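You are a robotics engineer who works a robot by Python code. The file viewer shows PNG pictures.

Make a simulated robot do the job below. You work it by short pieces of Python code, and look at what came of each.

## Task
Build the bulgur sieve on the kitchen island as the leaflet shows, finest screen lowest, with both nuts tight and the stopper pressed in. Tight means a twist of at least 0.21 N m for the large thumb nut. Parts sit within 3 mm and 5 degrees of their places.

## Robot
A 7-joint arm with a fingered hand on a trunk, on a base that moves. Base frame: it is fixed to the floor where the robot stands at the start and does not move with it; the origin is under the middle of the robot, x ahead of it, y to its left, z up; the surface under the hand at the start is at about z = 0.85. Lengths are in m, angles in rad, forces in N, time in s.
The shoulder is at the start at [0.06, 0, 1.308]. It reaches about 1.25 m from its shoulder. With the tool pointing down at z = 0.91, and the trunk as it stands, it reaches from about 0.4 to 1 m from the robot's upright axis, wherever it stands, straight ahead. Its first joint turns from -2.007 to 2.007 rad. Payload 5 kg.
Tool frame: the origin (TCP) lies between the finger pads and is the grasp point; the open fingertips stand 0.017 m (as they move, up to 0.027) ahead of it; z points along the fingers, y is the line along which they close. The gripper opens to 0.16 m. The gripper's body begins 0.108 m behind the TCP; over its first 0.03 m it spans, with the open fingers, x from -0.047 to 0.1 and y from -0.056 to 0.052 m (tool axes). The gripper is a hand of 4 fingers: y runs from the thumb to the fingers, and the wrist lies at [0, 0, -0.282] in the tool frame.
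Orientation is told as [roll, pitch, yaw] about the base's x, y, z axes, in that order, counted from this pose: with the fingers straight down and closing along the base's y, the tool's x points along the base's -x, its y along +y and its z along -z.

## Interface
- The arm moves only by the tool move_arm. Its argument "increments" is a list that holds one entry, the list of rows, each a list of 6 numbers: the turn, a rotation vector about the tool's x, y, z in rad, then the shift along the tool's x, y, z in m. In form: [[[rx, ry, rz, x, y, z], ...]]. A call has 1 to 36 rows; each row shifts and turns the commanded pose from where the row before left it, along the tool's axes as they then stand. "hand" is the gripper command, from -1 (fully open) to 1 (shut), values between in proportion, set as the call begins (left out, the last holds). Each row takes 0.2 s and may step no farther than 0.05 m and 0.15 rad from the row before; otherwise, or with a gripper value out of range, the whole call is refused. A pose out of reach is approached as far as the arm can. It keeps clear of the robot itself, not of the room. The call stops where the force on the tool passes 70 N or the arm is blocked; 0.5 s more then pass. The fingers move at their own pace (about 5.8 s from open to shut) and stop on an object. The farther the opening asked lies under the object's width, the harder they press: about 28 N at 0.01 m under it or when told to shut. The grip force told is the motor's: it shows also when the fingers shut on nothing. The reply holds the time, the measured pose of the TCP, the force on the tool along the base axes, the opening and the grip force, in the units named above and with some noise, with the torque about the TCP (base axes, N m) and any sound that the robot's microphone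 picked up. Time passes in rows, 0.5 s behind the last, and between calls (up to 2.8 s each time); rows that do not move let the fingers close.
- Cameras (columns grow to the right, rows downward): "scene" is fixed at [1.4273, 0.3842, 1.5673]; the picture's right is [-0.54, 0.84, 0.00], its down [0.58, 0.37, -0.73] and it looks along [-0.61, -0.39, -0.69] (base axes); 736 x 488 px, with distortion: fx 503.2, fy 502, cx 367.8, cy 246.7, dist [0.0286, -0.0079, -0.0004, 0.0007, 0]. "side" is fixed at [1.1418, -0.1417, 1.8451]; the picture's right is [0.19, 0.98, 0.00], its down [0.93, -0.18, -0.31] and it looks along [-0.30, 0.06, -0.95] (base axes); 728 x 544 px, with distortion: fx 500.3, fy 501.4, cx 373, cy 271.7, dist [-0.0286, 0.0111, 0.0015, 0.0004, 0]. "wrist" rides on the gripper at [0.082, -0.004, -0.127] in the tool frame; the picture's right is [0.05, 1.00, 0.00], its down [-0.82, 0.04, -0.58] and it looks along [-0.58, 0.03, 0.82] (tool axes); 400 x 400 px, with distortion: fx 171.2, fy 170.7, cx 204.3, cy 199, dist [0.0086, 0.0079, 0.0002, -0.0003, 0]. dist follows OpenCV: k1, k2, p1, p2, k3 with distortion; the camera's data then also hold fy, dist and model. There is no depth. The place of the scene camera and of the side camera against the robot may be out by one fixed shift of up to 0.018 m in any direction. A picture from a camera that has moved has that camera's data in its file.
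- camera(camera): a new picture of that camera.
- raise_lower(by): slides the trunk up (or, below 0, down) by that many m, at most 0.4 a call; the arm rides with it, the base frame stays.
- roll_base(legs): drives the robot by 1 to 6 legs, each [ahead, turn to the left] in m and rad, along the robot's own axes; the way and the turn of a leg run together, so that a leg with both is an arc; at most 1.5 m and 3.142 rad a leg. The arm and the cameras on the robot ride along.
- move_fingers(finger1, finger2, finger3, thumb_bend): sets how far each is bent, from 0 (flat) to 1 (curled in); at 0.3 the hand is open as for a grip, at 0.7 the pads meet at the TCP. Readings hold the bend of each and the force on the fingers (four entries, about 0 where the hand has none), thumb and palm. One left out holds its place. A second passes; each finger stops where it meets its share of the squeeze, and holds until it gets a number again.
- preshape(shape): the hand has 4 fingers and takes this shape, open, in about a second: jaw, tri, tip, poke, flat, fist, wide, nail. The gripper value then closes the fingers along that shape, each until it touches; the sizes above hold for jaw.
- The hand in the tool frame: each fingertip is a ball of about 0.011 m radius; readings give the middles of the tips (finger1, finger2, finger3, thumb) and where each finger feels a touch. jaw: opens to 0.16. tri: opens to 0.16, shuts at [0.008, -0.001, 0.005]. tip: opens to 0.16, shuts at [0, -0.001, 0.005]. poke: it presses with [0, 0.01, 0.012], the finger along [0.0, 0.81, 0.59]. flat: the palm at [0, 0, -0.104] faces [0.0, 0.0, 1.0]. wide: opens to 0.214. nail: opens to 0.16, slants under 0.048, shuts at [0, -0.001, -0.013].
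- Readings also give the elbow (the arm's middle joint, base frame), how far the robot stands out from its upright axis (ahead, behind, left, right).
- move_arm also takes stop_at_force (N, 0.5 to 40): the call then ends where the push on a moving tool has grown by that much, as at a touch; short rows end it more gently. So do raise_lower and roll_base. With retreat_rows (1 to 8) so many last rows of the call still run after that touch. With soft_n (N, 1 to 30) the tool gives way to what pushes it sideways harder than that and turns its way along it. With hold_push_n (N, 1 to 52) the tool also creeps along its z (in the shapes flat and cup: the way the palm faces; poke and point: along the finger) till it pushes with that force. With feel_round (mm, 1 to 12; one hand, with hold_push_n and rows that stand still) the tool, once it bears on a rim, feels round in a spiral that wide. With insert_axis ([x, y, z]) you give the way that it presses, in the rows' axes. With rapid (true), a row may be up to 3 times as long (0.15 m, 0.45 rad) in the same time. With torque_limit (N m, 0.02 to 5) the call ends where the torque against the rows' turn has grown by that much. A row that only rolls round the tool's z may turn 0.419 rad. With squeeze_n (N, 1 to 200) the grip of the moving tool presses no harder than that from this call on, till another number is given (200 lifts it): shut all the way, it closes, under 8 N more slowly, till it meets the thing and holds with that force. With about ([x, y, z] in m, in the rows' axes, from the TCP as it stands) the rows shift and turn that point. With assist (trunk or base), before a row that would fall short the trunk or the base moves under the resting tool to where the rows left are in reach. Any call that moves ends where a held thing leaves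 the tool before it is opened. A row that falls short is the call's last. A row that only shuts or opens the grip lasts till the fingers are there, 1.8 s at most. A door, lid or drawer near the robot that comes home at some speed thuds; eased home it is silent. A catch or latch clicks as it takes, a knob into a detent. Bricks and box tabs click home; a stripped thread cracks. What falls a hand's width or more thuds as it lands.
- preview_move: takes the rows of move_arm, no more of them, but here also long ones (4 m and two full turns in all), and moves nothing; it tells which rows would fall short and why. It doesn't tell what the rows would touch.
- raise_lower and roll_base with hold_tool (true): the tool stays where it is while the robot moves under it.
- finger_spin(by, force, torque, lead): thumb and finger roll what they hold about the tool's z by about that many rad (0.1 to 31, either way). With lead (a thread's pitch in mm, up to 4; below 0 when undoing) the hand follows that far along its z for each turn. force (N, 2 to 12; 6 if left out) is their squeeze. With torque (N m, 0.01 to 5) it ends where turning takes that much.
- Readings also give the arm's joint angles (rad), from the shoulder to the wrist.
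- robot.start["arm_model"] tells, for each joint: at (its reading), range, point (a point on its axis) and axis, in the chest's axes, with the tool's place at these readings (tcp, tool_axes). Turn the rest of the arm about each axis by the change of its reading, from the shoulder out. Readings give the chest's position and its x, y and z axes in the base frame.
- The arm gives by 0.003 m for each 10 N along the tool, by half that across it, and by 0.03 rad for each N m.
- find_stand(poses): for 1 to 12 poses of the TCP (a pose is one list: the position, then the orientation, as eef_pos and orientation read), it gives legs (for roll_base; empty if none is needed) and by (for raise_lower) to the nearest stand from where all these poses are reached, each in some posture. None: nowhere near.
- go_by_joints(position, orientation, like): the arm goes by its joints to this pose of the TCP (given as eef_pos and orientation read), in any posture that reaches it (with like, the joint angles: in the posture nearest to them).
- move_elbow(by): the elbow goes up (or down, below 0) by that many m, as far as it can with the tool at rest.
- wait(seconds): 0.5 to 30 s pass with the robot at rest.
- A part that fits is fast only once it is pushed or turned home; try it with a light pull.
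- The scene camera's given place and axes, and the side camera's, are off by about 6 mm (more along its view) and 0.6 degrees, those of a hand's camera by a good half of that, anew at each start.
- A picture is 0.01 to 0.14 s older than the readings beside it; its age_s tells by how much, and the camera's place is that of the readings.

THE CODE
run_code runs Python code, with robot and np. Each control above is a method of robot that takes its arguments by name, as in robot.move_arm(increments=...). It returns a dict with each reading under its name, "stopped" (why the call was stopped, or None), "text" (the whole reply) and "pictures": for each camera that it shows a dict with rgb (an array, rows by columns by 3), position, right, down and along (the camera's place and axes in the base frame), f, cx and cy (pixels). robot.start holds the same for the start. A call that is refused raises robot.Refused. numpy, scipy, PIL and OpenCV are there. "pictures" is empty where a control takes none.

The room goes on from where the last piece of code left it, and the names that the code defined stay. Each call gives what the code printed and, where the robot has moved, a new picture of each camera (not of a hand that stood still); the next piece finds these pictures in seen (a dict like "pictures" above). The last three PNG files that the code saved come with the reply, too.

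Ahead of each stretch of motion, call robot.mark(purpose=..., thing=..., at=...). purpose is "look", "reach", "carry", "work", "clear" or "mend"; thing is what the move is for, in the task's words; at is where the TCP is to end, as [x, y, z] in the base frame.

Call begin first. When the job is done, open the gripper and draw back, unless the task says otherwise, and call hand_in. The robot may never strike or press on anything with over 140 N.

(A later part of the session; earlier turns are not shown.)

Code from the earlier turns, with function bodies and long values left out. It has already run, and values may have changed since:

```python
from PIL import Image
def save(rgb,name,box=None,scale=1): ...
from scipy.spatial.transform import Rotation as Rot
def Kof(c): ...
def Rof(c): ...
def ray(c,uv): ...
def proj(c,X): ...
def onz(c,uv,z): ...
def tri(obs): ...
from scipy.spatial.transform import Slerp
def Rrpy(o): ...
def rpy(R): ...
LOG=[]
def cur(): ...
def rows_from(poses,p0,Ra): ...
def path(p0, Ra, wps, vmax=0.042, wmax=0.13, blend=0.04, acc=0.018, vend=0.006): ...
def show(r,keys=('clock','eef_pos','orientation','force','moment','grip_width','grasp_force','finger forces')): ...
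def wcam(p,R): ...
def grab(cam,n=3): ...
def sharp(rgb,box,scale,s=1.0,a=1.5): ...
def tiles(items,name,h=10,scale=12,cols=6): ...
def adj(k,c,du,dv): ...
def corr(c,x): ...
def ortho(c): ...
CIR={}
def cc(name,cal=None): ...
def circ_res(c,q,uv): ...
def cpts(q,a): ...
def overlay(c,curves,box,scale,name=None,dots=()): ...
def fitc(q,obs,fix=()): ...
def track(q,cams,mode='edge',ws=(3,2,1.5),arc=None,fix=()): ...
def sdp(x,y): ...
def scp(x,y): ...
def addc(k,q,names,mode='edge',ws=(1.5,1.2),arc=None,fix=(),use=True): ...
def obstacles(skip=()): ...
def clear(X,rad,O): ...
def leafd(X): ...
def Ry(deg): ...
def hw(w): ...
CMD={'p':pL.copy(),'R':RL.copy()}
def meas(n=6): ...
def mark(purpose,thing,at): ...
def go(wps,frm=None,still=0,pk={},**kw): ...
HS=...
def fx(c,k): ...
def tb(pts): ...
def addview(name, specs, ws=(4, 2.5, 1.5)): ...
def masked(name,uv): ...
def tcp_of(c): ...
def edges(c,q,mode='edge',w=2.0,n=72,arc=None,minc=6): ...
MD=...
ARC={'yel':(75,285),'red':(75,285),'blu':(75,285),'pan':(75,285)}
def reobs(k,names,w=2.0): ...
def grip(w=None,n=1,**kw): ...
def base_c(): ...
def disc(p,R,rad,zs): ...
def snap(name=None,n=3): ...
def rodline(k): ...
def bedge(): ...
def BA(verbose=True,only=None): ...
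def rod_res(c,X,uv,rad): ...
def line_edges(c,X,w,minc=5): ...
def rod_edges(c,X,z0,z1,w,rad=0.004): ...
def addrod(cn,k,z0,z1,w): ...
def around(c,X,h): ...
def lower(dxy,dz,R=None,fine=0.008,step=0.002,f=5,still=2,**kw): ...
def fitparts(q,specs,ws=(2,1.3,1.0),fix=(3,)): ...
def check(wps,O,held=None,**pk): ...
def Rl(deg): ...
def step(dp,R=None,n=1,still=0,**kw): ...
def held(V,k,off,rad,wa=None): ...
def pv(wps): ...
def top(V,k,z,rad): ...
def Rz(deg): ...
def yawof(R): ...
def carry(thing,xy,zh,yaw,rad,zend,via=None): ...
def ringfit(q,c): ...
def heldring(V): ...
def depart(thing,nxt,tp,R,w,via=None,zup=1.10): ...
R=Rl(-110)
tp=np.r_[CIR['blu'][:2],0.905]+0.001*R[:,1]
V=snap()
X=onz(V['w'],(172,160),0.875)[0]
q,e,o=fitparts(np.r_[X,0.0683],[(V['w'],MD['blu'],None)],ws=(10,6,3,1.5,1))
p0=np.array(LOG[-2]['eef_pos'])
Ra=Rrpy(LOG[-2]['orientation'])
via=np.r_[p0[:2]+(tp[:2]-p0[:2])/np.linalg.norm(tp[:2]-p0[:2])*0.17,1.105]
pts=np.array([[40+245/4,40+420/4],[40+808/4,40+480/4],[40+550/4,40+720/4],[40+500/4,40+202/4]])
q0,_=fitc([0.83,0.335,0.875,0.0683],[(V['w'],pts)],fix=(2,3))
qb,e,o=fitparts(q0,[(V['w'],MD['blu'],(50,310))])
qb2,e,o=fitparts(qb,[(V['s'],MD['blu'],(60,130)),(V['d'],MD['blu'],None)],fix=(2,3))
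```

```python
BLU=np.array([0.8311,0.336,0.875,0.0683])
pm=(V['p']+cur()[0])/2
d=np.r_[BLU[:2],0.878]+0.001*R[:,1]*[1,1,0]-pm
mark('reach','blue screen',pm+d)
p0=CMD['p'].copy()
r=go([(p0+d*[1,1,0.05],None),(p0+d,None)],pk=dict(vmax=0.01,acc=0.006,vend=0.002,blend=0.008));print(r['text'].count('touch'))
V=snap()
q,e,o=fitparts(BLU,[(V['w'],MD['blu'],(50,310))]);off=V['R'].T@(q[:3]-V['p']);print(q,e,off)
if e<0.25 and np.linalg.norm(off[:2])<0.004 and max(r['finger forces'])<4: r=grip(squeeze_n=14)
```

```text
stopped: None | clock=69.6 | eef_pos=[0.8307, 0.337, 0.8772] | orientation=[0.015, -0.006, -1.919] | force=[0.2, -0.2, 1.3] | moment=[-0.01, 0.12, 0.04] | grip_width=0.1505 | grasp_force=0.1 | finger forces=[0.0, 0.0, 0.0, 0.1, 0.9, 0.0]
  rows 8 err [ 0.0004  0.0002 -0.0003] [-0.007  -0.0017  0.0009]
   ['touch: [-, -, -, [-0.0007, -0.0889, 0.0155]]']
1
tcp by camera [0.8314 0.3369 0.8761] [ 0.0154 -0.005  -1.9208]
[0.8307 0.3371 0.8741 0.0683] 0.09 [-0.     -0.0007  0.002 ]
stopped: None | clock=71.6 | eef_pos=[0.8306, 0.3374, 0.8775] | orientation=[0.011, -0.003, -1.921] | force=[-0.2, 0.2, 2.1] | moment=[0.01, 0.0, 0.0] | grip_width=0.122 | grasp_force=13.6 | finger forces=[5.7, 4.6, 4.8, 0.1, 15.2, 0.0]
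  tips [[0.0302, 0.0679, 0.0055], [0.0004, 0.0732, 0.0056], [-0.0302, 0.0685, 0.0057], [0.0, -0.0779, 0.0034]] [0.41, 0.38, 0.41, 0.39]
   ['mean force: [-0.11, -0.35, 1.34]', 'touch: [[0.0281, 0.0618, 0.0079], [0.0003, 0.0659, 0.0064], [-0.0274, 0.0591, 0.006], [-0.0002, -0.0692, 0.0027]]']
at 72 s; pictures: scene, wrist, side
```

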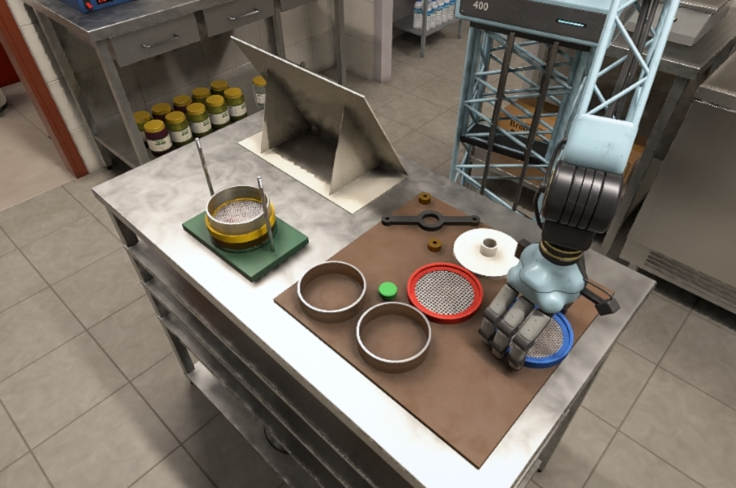

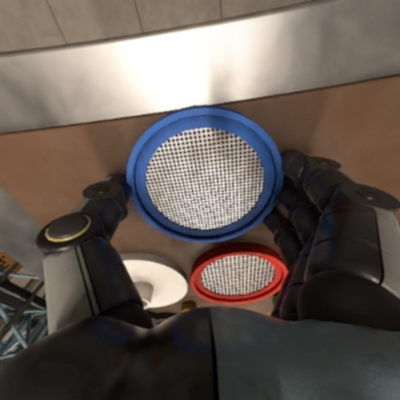

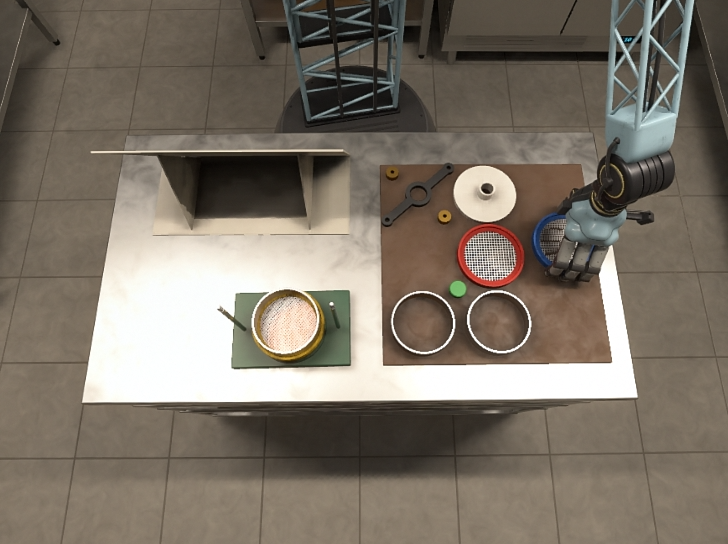

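```python
def carry(thing,xy,zh,yaw,rad,zend,via=None):
    Rm=CMD['R'];R=Rz(yaw-yawof(Rm))@Rm;tp=np.r_[xy,zh]+0.0012*R[:,1]*[1,1,0];p0=CMD['p'].copy()
    via=via if via is not None else [0.92,-0.05,1.108]
    wps=[(p0+[0,0,0.10],Rm),(via,Rz(0.8*(yaw-yawof(Rm)))@Rm),(np.r_[tp[:2],1.115],R),(tp,R)]
    pk=dict(blend=0.045,vmax=0.042,acc=0.011,vend=0.004)
    m=check(wps,{'rods':obstacles()['rods']},(rad,[0,.025]),**pk);assert m.min()>0.012
    mark('carry',thing,np.r_[tp[:2],zend]);return go(wps,pk=pk)
V=snap();qr=top(V,'ring',0.941,0.06)
r=carry('blue screen',[0.9063,-0.2478],0.974,-125,.068,0.9515,via=[0.885,-0.05,1.108])
V=snap();q,q2=held(V,'blu',[0,-0.0005,0.002],0.0683,(50,310))
overlay(V['w'],[q,qr,np.vstack([rodline('rod1'),rodline('rod2')]),bedge()],(60,0,360,300),5,'b.png');
```

```text
tcp by camera [0.8313 0.3374 0.8765] [ 0.0148 -0.0037 -1.9212]
stack top ring [ 0.9067 -0.2486  0.9395  0.06  ] 0.1 off [-0.0004 -0.0005]
25 min clear [0.134  0.0364 0.0197]
stopped: None | clock=77.0 | eef_pos=[0.9054, -0.2491, 0.9753] | orientation=[0.01, -0.005, -2.184] | force=[0.9, 0.5, -0.3] | moment=[0.0, 0.04, 0.02] | grip_width=0.1212 | grasp_force=14.4 | finger forces=[5.2, 5.0, 5.2, 0.1, 15.7, 0.0]
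  rows 25 err [-0.0019 -0.0006  0.0013] [-0.0035  0.0037 -0.0023]
   ['touch: [[0.0279, 0.0599, 0.0062], [0.0, 0.0651, 0.0058], [-0.0273, 0.0596, 0.0061], [0.0002, -0.0695, 0.0014]]']
tcp by camera [ 0.9068 -0.2478  0.9747] [ 0.012  -0.0054 -2.1856]
w  [ 0.9057 -0.2474  0.975   0.0683] 0.29 [-0.0002 -0.0011 -0.0003]
sd [ 0.9072 -0.2477  0.9757  0.0683] 0.2
at 77 s; pictures: scene, wrist, side, a.png, b.png
```

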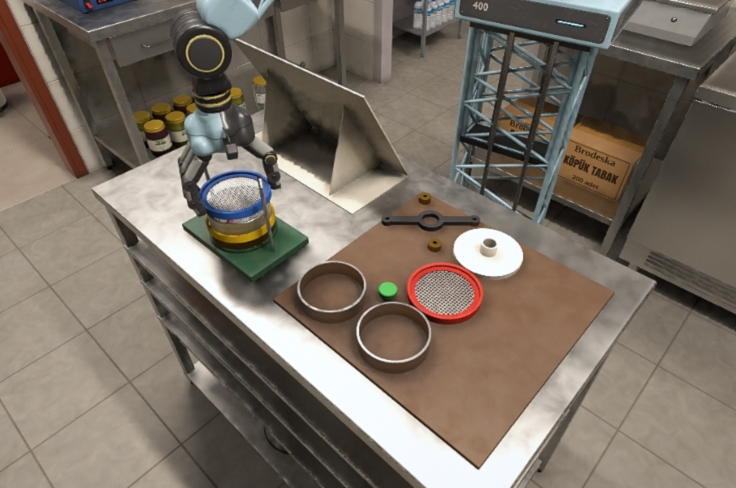

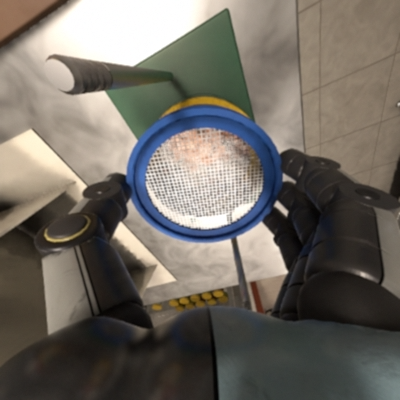

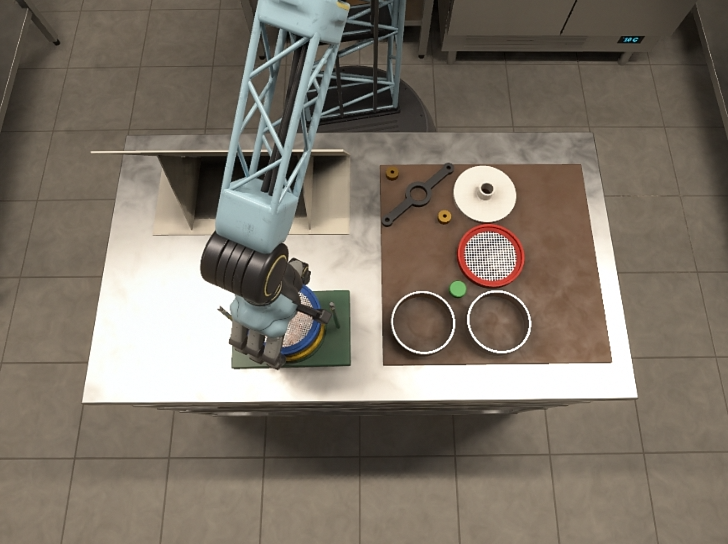

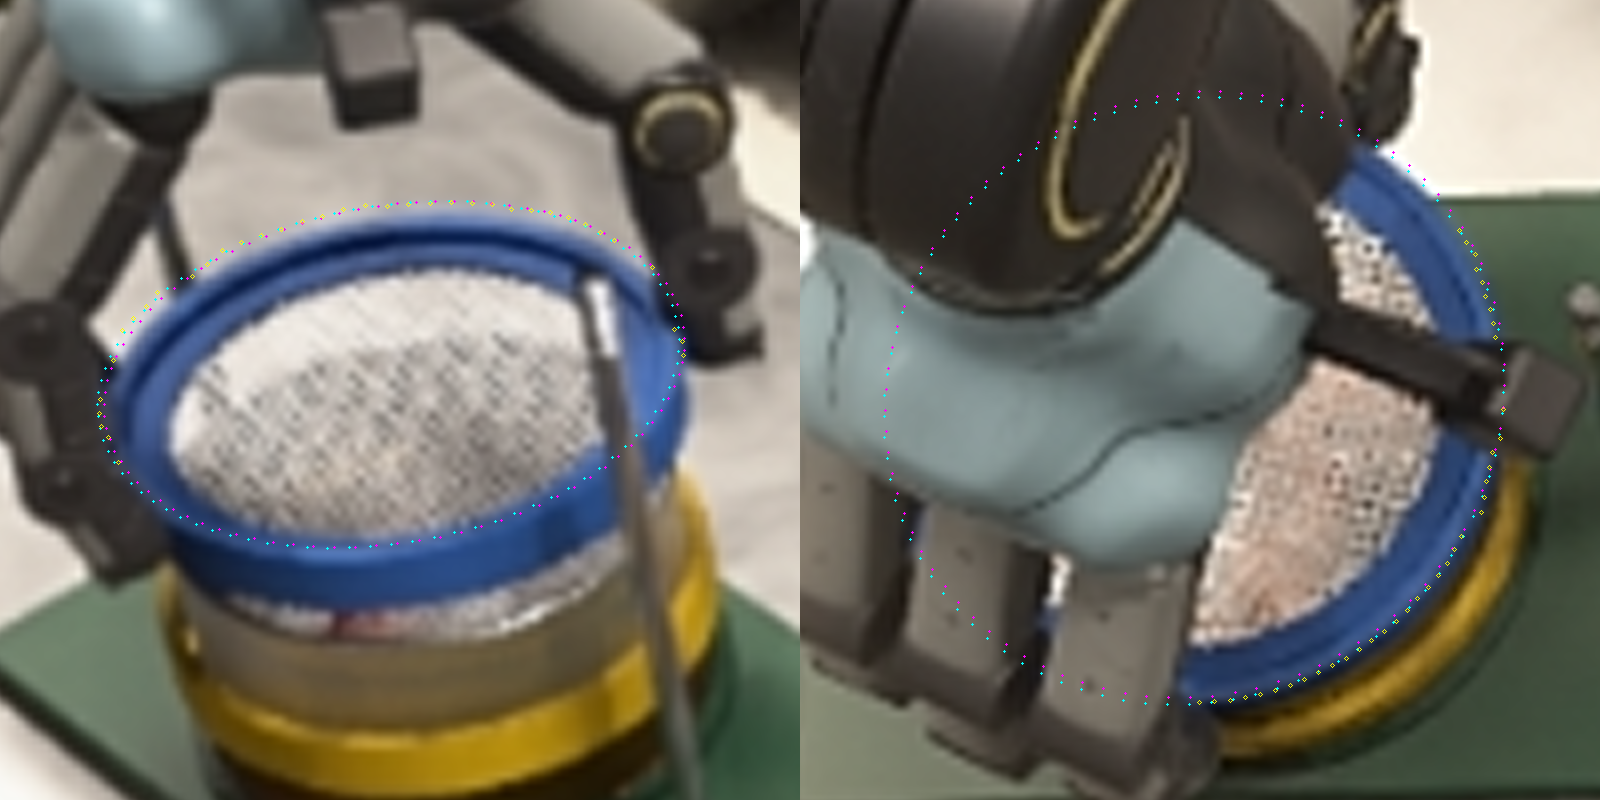

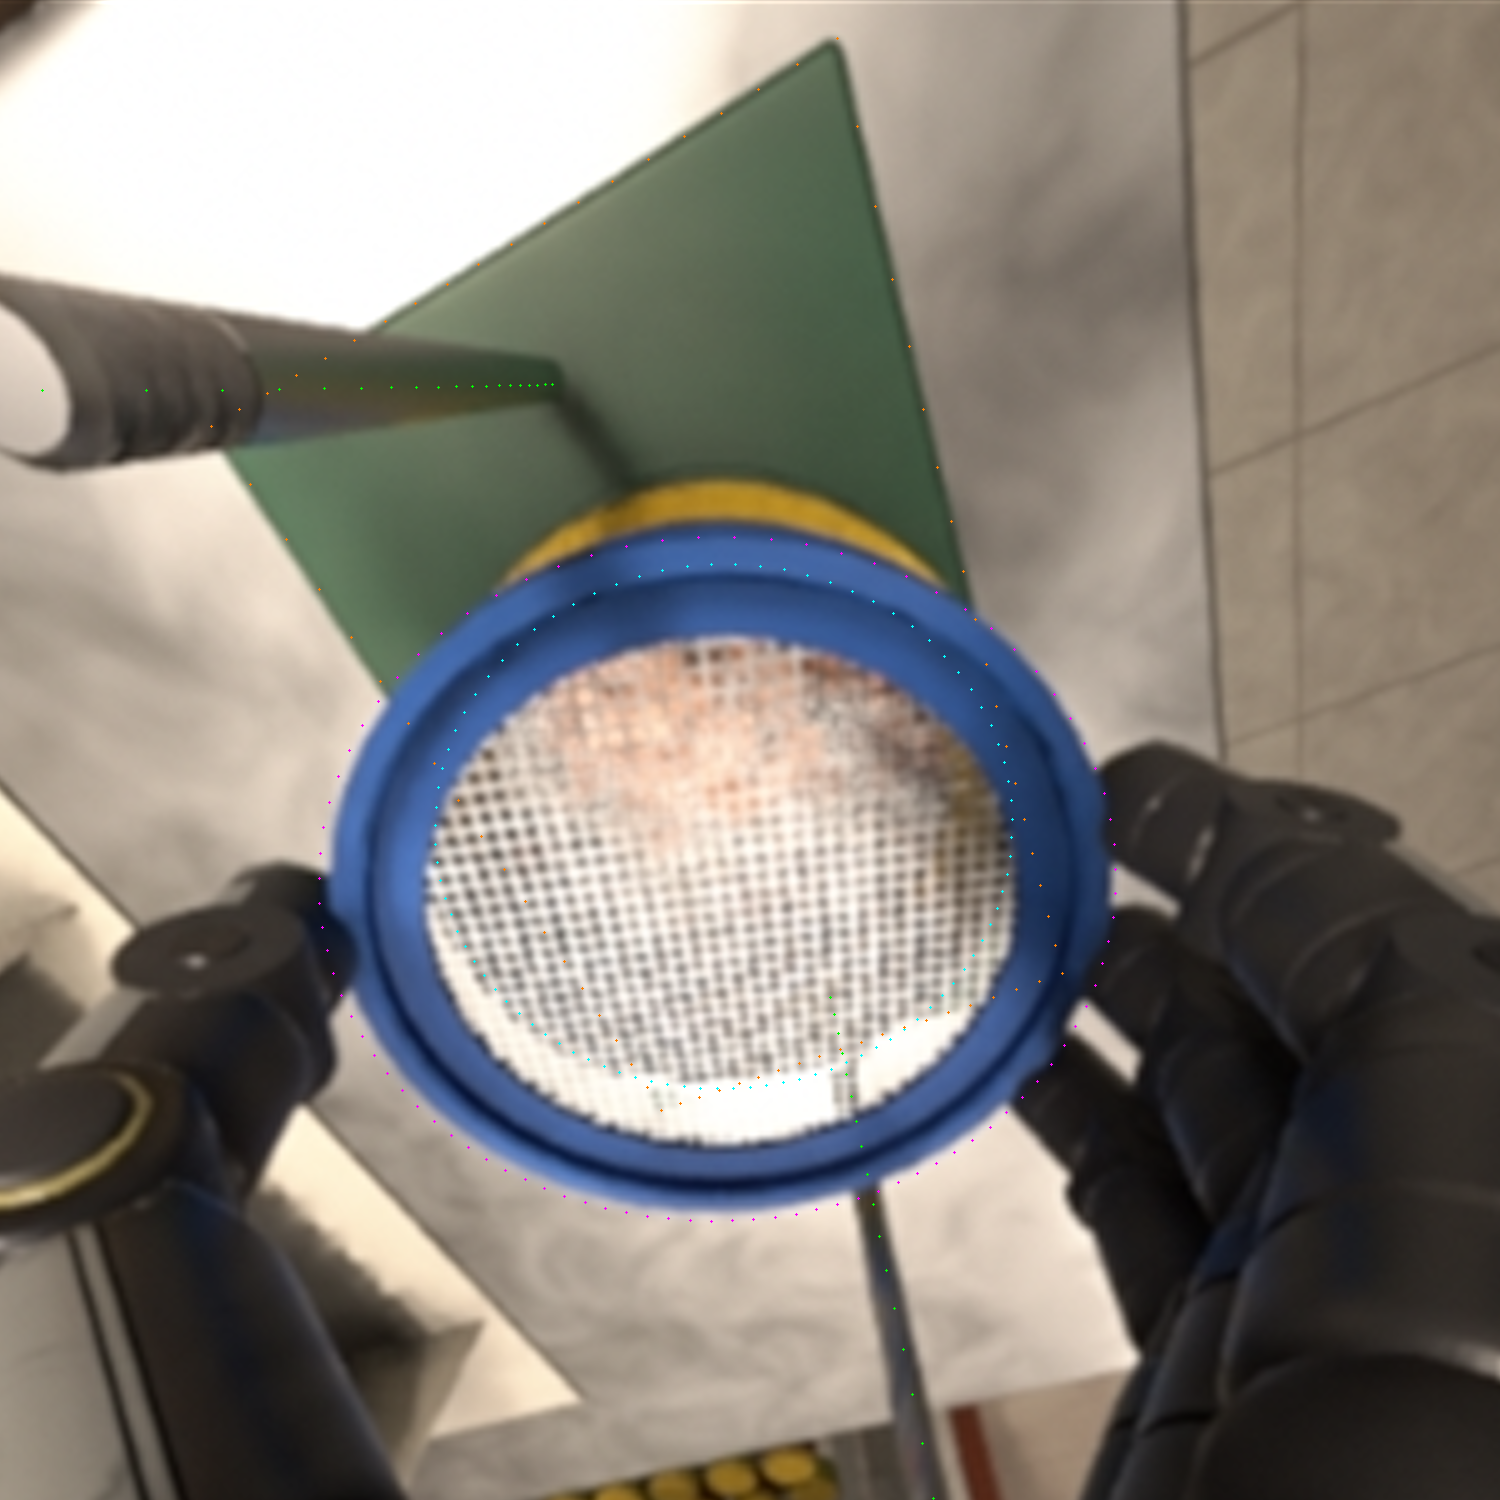

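```python
MD['blu']=(-1,0,1);MD['red']=(1,-0.6,-0.4);V8=V
q,q2=held(V,'blu',[0,-0.0005,0.002],0.0683,(50,310))
d=np.array([0.9068,-0.2484])-(q[:2]+q2[:2])/2;print(d);assert np.linalg.norm(d)<0.003
r=lower(d,0.027,fine=0.013,f=5)
V=snap();q,q2=held(V,'blu',[0,-0.0005,0.002],0.0683,(50,310))
```

```text
w  [ 0.9058 -0.2483  0.9718  0.0683] 0.11 [-0.0009 -0.0006  0.0029]
sd [ 0.9069 -0.2478  0.9721  0.0683] 0.19
[ 0.0005 -0.0004]
stopped: stopped in row 10: the force on the tool changed by as much as was asked; the commanded pose now lies on the row's line, as far along as the tool got | clock=79.5 | eef_pos=[0.9071, -0.2498, 0.9519] | orientation=[0.014, -0.003, -2.185] | force=[-0.3, -0.6, 0.4] | moment=[-0.05, -0.04, 0.0] | grip_width=0.1208 | grasp_force=13.9 | finger forces=[5.0, 5.0, 5.3, 0.0, 15.6, 0.0]
   ['touch: [[0.0282, 0.0599, 0.0066], [-0.0001, 0.0645, 0.0055], [-0.0285, 0.0605, 0.006], [-0.0004, -0.0695, 0.0015]]', "stopped in row 10: the force on the tool changed by as much as was asked; the commanded pose now lies on the row's line, as far along as the tool got"]
  err [-0.0007 -0.0009  0.0049]
tcp by camera [ 0.9093 -0.2502  0.9512] [ 0.0164 -0.0054 -2.1839]
w  [ 0.9082 -0.2504  0.9486  0.0683] 0.13 [-0.0008 -0.0009  0.0026]
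sd [ 0.9094 -0.2478  0.951   0.0683] 0.18
at 79 s; pictures: scene, wrist, side, a.png
```

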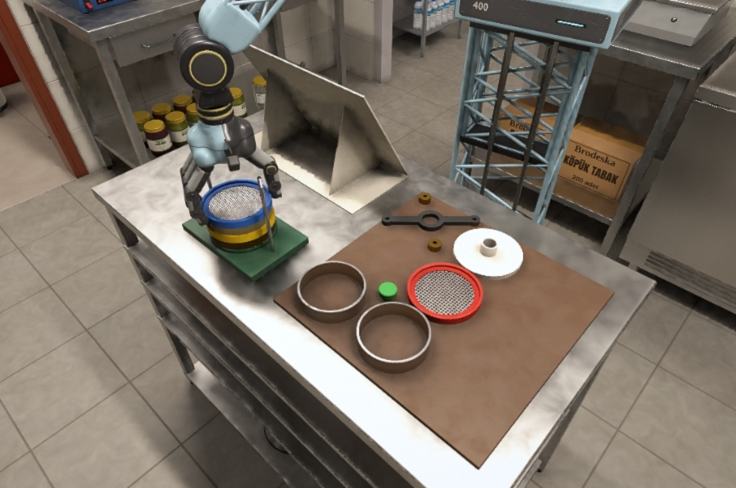

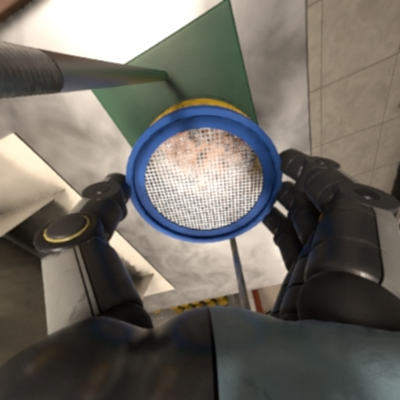

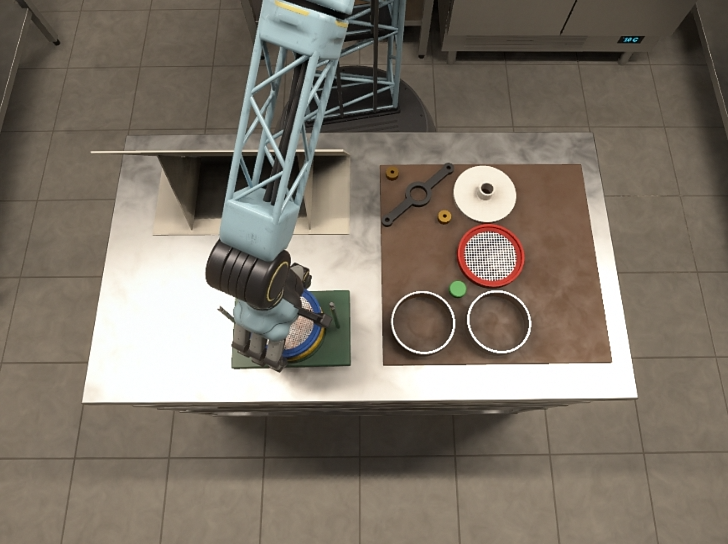

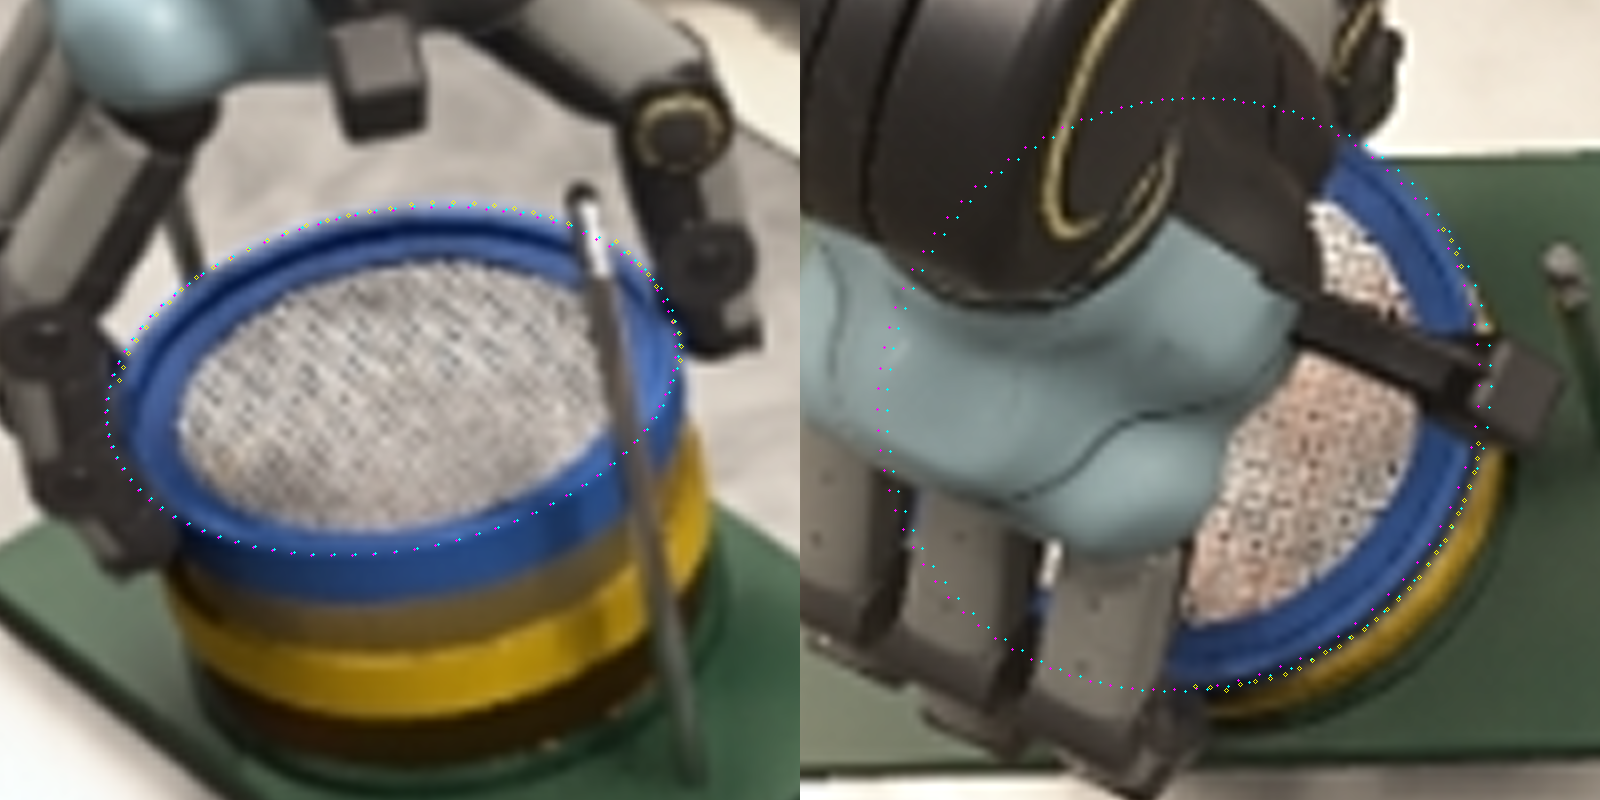

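```python
def depart(thing,nxt,tp,R,w,via=None,zup=1.10,**kw):
    mark('clear',thing,np.r_[CMD['p'][:2],zup])
    r=grip(w)
    p0=CMD['p'].copy();sl=Slerp([0,1],Rot.from_matrix(np.array([CMD['R'],R])))
    via=via if via is not None else np.r_[p0[:2]+(tp[:2]-p0[:2])/np.linalg.norm(tp[:2]-p0[:2])*0.175,1.105]
    wps=[(np.r_[p0[:2],zup],CMD['R']),(via,sl(0.45).as_matrix()),(tp+[0,0,0.06],R),(tp,R)]
    pk=dict(blend=0.045,vmax=0.042,acc=0.012,vend=0.004)
    m=check(wps,{'rods':obstacles()['rods']},**pk);assert m.min()>0.015
    mark('reach',nxt,tp);return go(wps,pk=pk,**kw)
R=Ry(-110);tp=np.r_[CIR['ringA'][:2],0.94]+0.001*R[:,1]
r=depart('blue screen','spacer ring',tp,R,0.149)
V=snap()
qb=top(V,'blu',0.949,0.0683)
q,e=ringfit(CIR['ringA'],V['w']);print(q,e,CIR['ringA'],V['R'].T@(q[:3]-V['p']))
```

```text
stopped: None | clock=81.0 | eef_pos=[0.9071, -0.2498, 0.9515] | orientation=[0.011, -0.003, -2.185] | force=[0.0, -0.3, -0.1] | moment=[0.02, 0.02, -0.01] | grip_width=0.1486 | grasp_force=0.1 | finger forces=[0.1, 0.0, 0.0, 0.1, 0.0, 0.0]
  tips [[0.0304, 0.0848, 0.006], [-0.0001, 0.0844, 0.0064], [-0.0286, 0.0851, 0.0055], [0.0008, -0.0881, 0.0038]] [0.33, 0.33, 0.33, 0.33]
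   ['mean force: [-0.07, 0.2, 0.53]']
17 min clear [0.16   0.0361]
stopped: None | clock=84.7 | eef_pos=[0.9468, 0.0056, 0.9397] | orientation=[0.002, -0.003, -1.926] | force=[0.6, -1.1, -0.6] | moment=[0.0, 0.0, 0.03] | grip_width=0.149 | grasp_force=0.0 | finger forces=[0.0, 0.0, 0.0, 0.0, 0.1, 0.0]
  rows 17 err [ 0.0003 -0.0004 -0.0003] [-0.0035 -0.0008 -0.0061]
tcp by camera [0.9477 0.0065 0.9389] [ 0.0028 -0.0012 -1.9246]
stack top blu [ 0.9073 -0.2497  0.9491  0.0683] 0.1 off [ 0.0001 -0.0016]
[0.9456 0.0064 0.8876 0.06  ] 0.1 [0.9456 0.0064 0.8892 0.06  ] [-0.0008 -0.0021  0.0513]
at 85 s; pictures: scene, wrist, side, b.png
```

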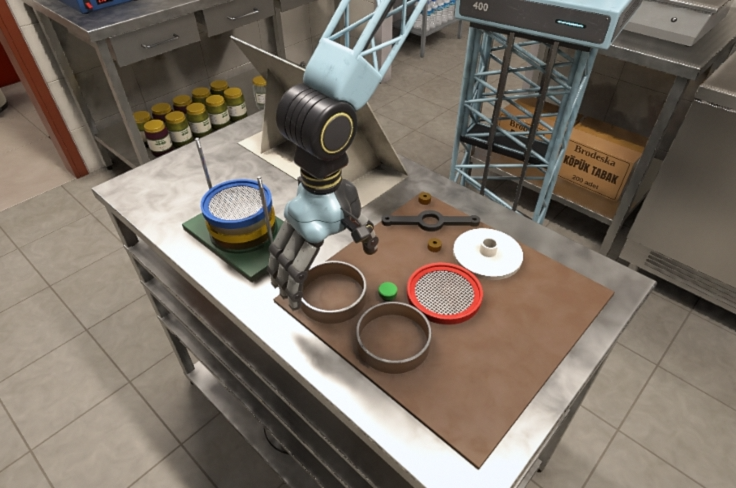

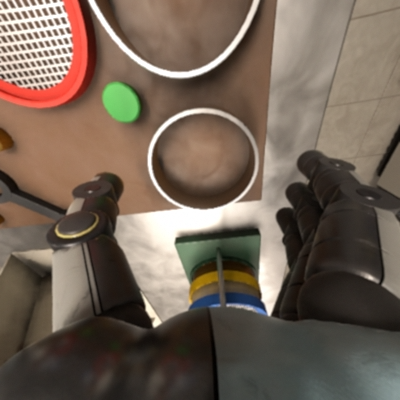

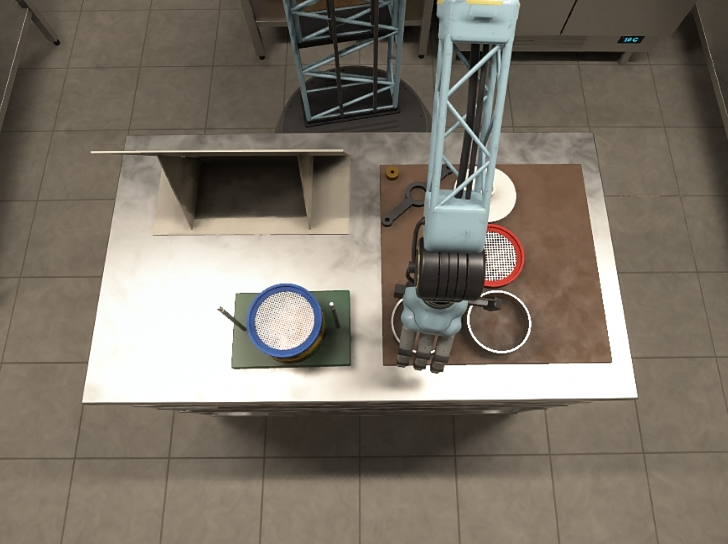

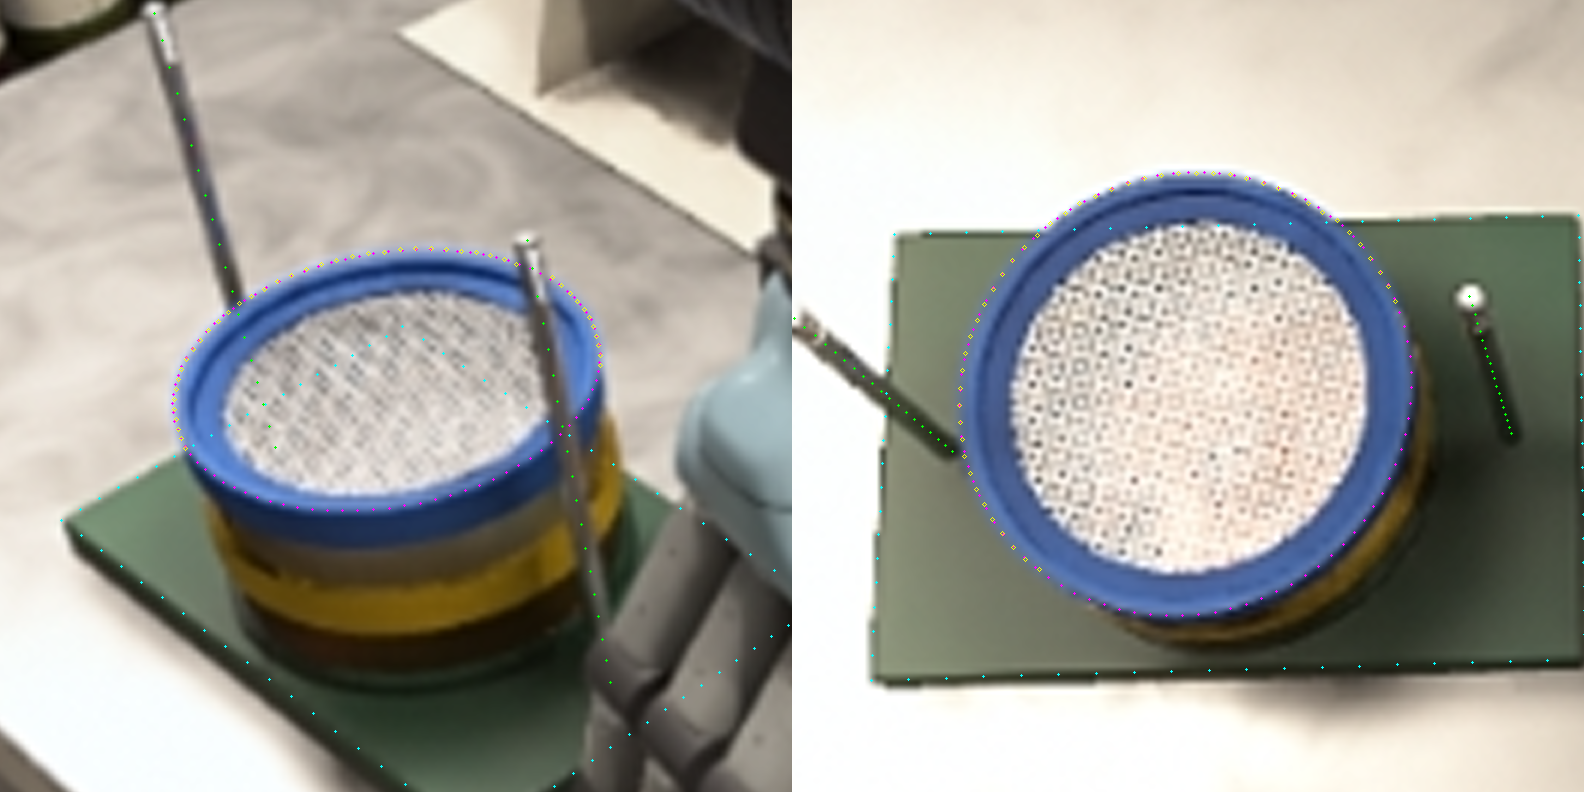

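```python
def pickring(k):
    R=CMD['R'];tp=np.r_[CIR[k][:2],0.8845]+0.0006*R[:,1]
    mark('reach','spacer ring',tp)
    r=go([(tp,R)],pk=dict(vmax=0.02,acc=0.011,vend=0.004))
    assert not r['stopped'] and abs(r['force'][2])<4 and np.linalg.norm(cur()[0]-tp)<0.005
    c=fx(ortho(grab('wrist',1)),'w');q,e=ringfit(CIR[k],c);print(q,e);assert e<0.3 and np.linalg.norm(q[:2]-CIR[k][:2])<0.004
    r=grip(squeeze_n=14);assert min(r['finger forces'][:3])>1.5
pickring('ringA')
r=carry('spacer ring',[0.9068,-0.2482],0.988,-120,.062,0.9695,via=[0.93,-0.075,1.11])
V=snap();q,q2=heldring(V)
overlay(V['w'],[q,qb,np.vstack([rodline('rod1'),rodline('rod2')]),bedge()],(40,0,340,300),5,'b.png');
```

```text
stopped: None | clock=86.1 | eef_pos=[0.9464, 0.0049, 0.8837] | orientation=[0.002, -0.003, -1.926] | force=[-0.2, 0.2, 0.0] | moment=[-0.02, -0.01, -0.02] | grip_width=0.149 | grasp_force=0.1 | finger forces=[0.1, 0.1, 0.0, 0.0, 0.0, 0.0]
  rows 5 err [ 0.0003 -0.0013 -0.0008] [-0.0035 -0.0008 -0.0061]
[0.947  0.0052 0.8907 0.06  ] 0.11
stopped: None | clock=88.6 | eef_pos=[0.9463, 0.0047, 0.8839] | orientation=[0.004, -0.001, -1.926] | force=[-0.7, 0.2, 0.9] | moment=[0.0, -0.06, 0.04] | grip_width=0.1068 | grasp_force=13.7 | finger forces=[5.9, 5.5, 5.6, 0.1, 17.5, 0.0]
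  tips [[0.0299, 0.0594, 0.0062], [0.0009, 0.0663, 0.0064], [-0.0307, 0.0611, 0.0058], [-0.0006, -0.0727, 0.0044]] [0.45, 0.42, 0.45, 0.42]
   ['mean force: [-0.22, 0.04, 0.06]', 'touch: [[0.0282, 0.0531, 0.0056], [0.0002, 0.0584, 0.0067], [-0.0273, 0.0535, 0.0058], [0.0, -0.0633, 0.0003]]']
18 min clear [0.156  0.046  0.0251]
stopped: None | clock=92.6 | eef_pos=[0.9082, -0.2487, 0.9885] | orientation=[-0.001, -0.002, -2.092] | force=[-0.4, 0.9, -1.2] | moment=[0.02, -0.02, -0.02] | grip_width=0.1066 | grasp_force=14.0 | finger forces=[6.0, 5.8, 5.5, 0.0, 17.4, 0.1]
  rows 18 err [0.0004 0.0001 0.0005] [-0.0012  0.0019  0.0024]
   ['touch: [[0.0277, 0.0533, 0.0055], [0.0, 0.0589, 0.0063], [-0.0268, 0.0544, 0.006], [-0.0003, -0.0638, -0.0002]]']
tcp by camera [ 0.9091 -0.248   0.9878] [ 0.0012 -0.0023 -2.0941]
w  [ 0.9075 -0.2478  0.994   0.06  ] 0.18 [-0.0007 -0.0015 -0.0062]
sd [ 0.9065 -0.2489  0.9942  0.06  ] 0.21
at 93 s; pictures: scene, wrist, side, a.png, b.png
```

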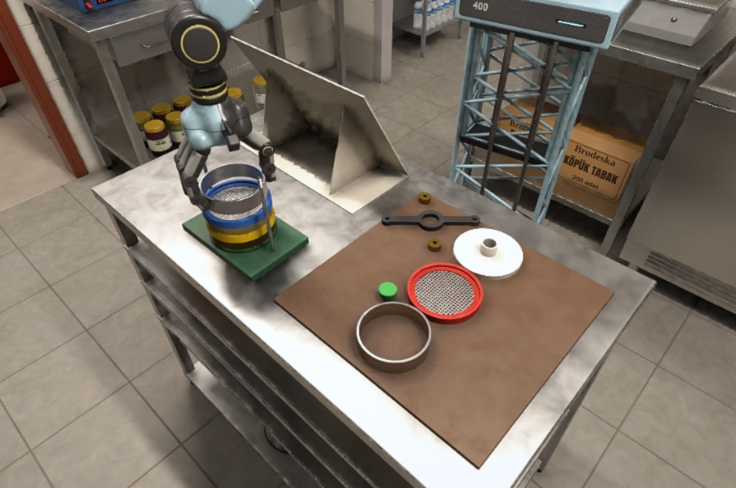

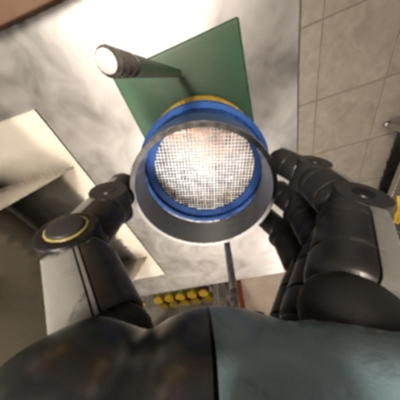

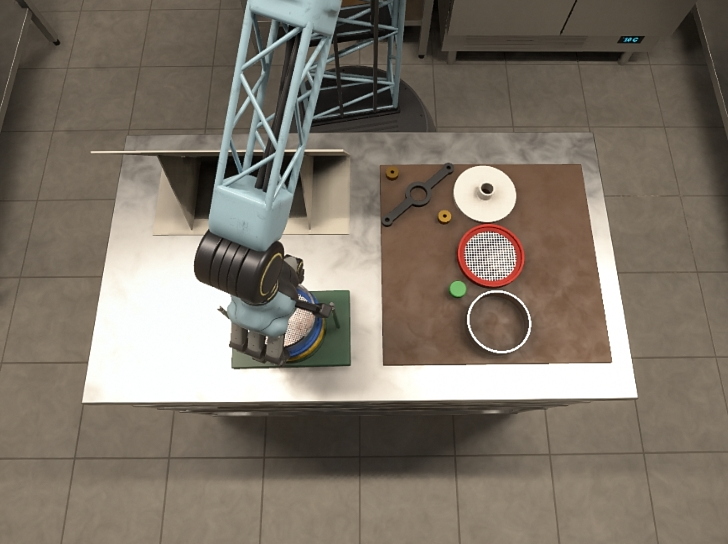

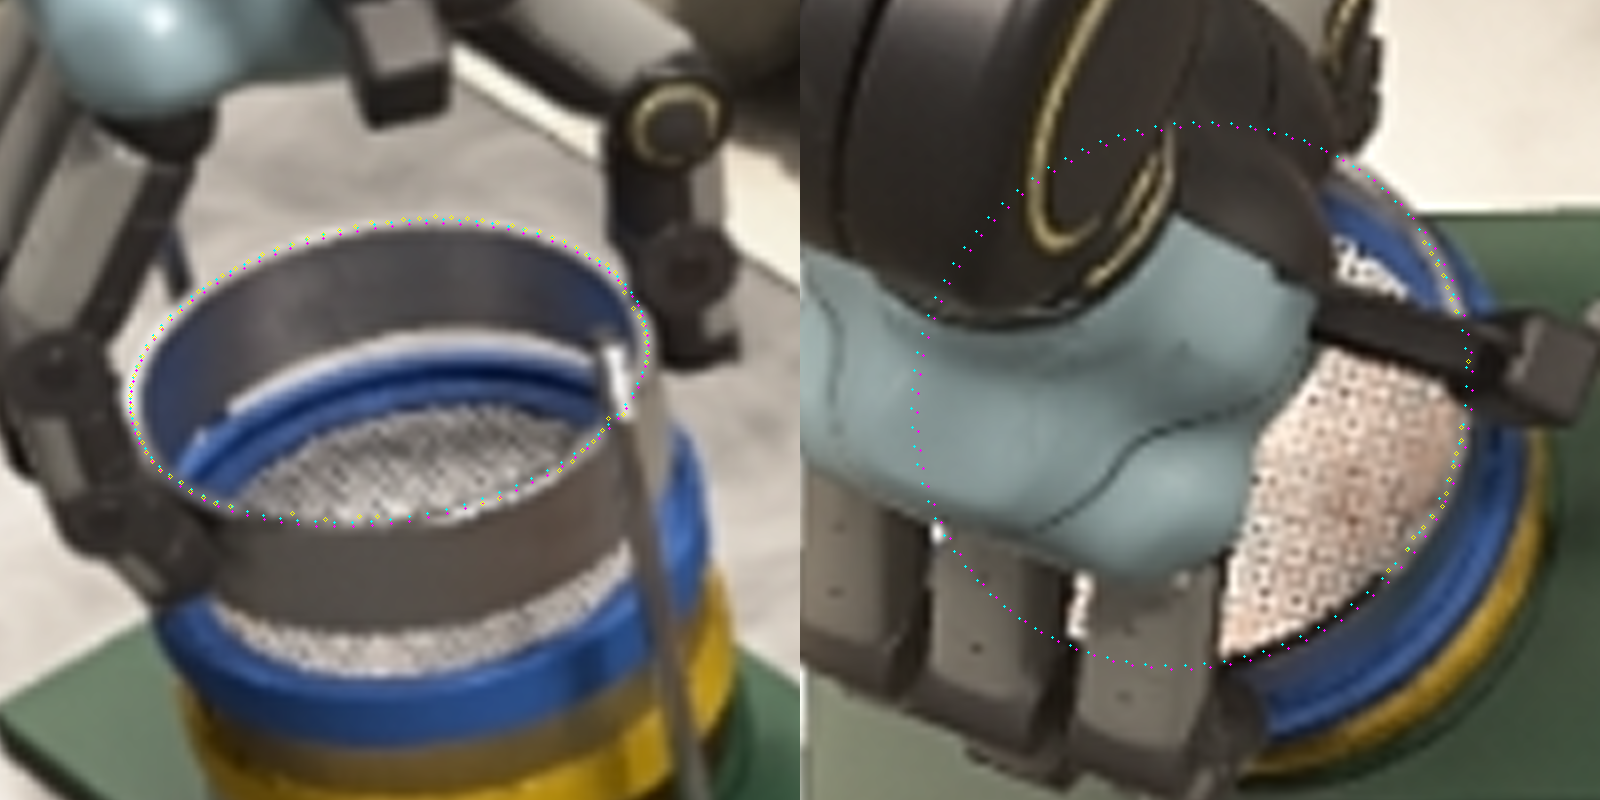

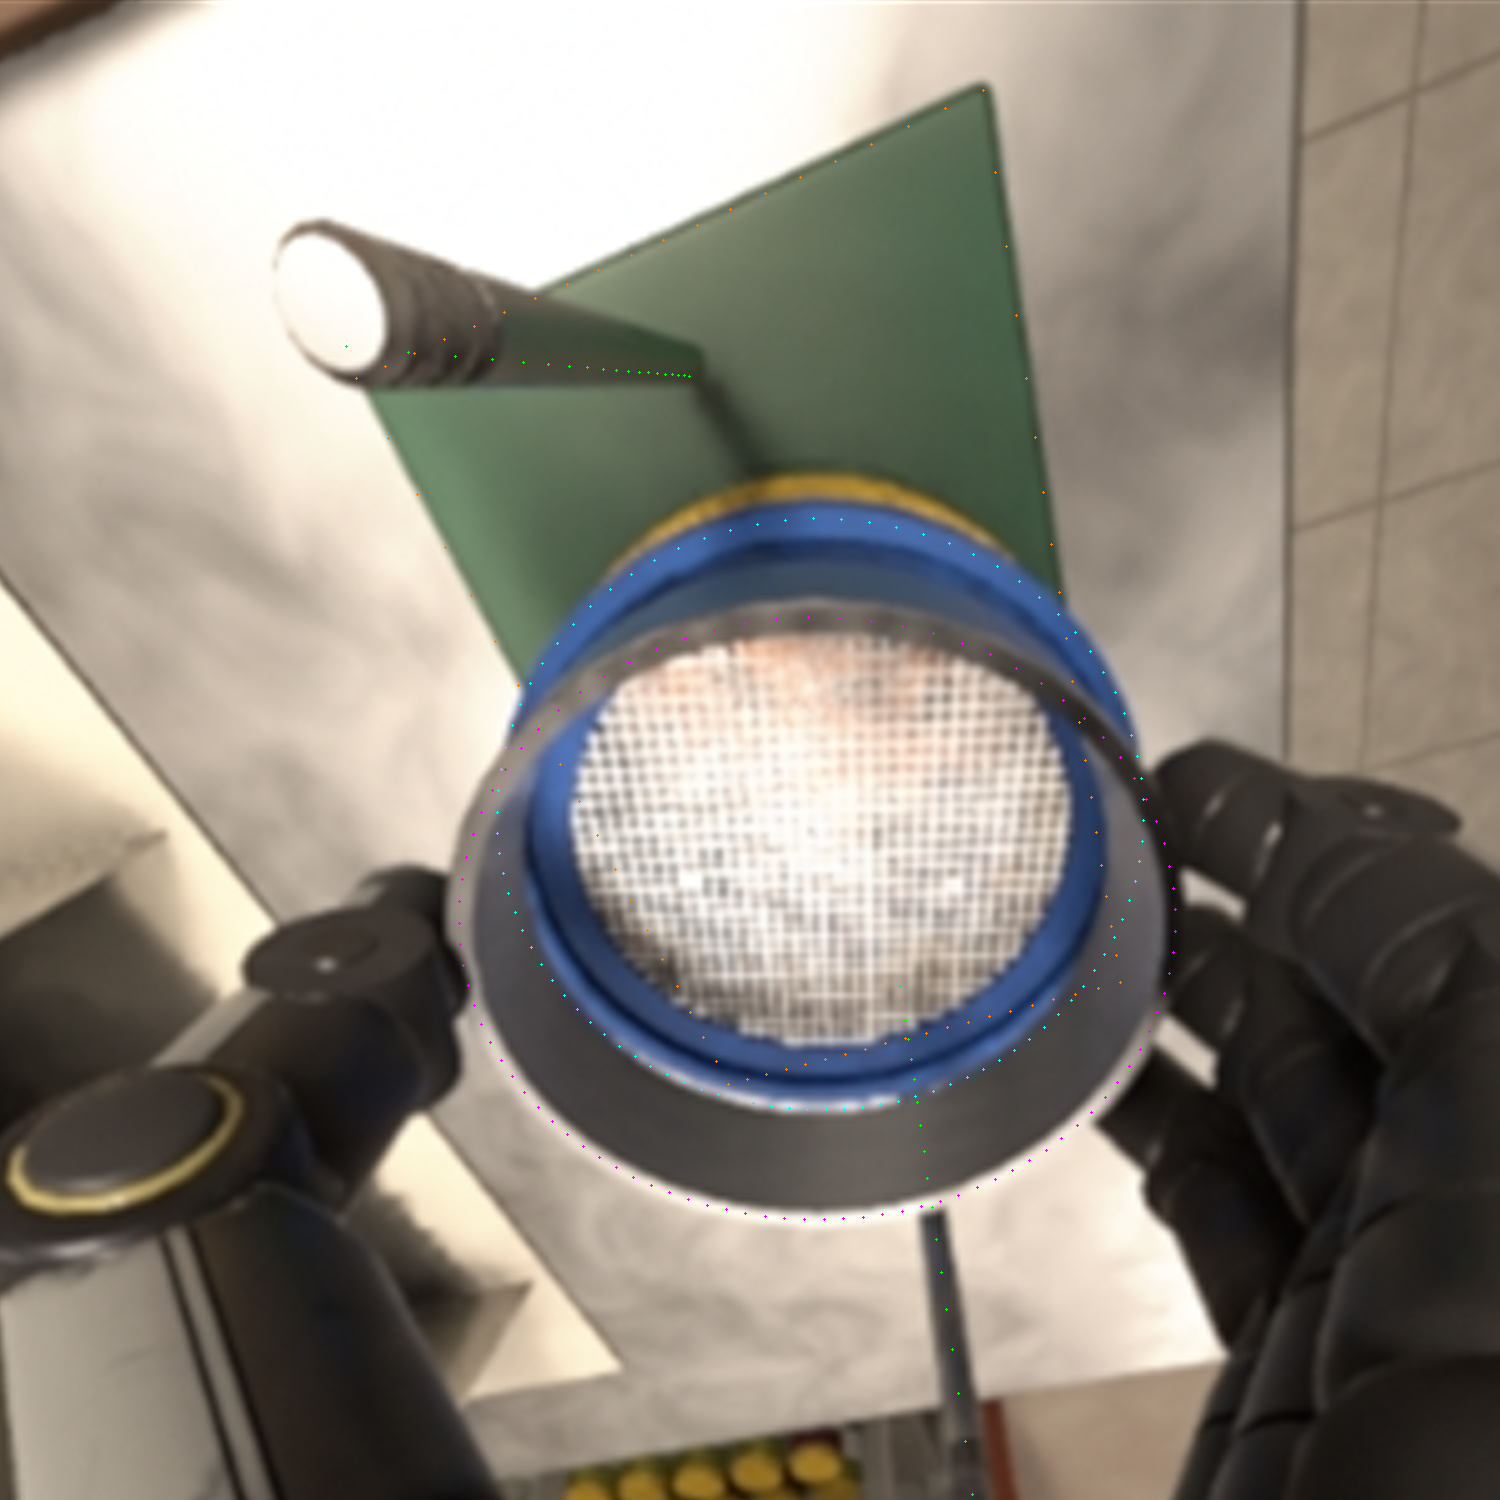

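```python
V9=V
r=lower([0.0,0.0006],0.024,fine=0.012,f=4)
V=snap();q,q2=heldring(V)
```

```text
stopped: stopped in row 8: the force on the tool changed by as much as was asked; the commanded pose now lies on the row's line, as far along as the tool got | clock=94.7 | eef_pos=[0.908, -0.2491, 0.9708] | orientation=[0.001, -0.002, -2.092] | force=[-0.5, -0.2, -0.7] | moment=[0.02, -0.01, -0.02] | grip_width=0.1063 | grasp_force=14.2 | finger forces=[6.0, 5.7, 5.7, 0.0, 17.7, 0.0]
   ['touch: [[0.028, 0.0537, 0.0064], [0.0, 0.0592, 0.0062], [-0.027, 0.0526, 0.0061], [-0.0005, -0.0641, 0.0002]]', "stopped in row 8: the force on the tool changed by as much as was asked; the commanded pose now lies on the row's line, as far along as the tool got"]
  err [ 0.0002 -0.0009  0.0068]
tcp by camera [ 0.9087 -0.2496  0.9703] [ 0.0047 -0.0034 -2.0925]
w  [ 0.9074 -0.2492  0.9768  0.06  ] 0.2 [-0.0004 -0.0013 -0.0065]
sd [ 0.9072 -0.2479  0.9761  0.06  ] 0.16
at 95 s; pictures: scene, wrist, side, a.png
```

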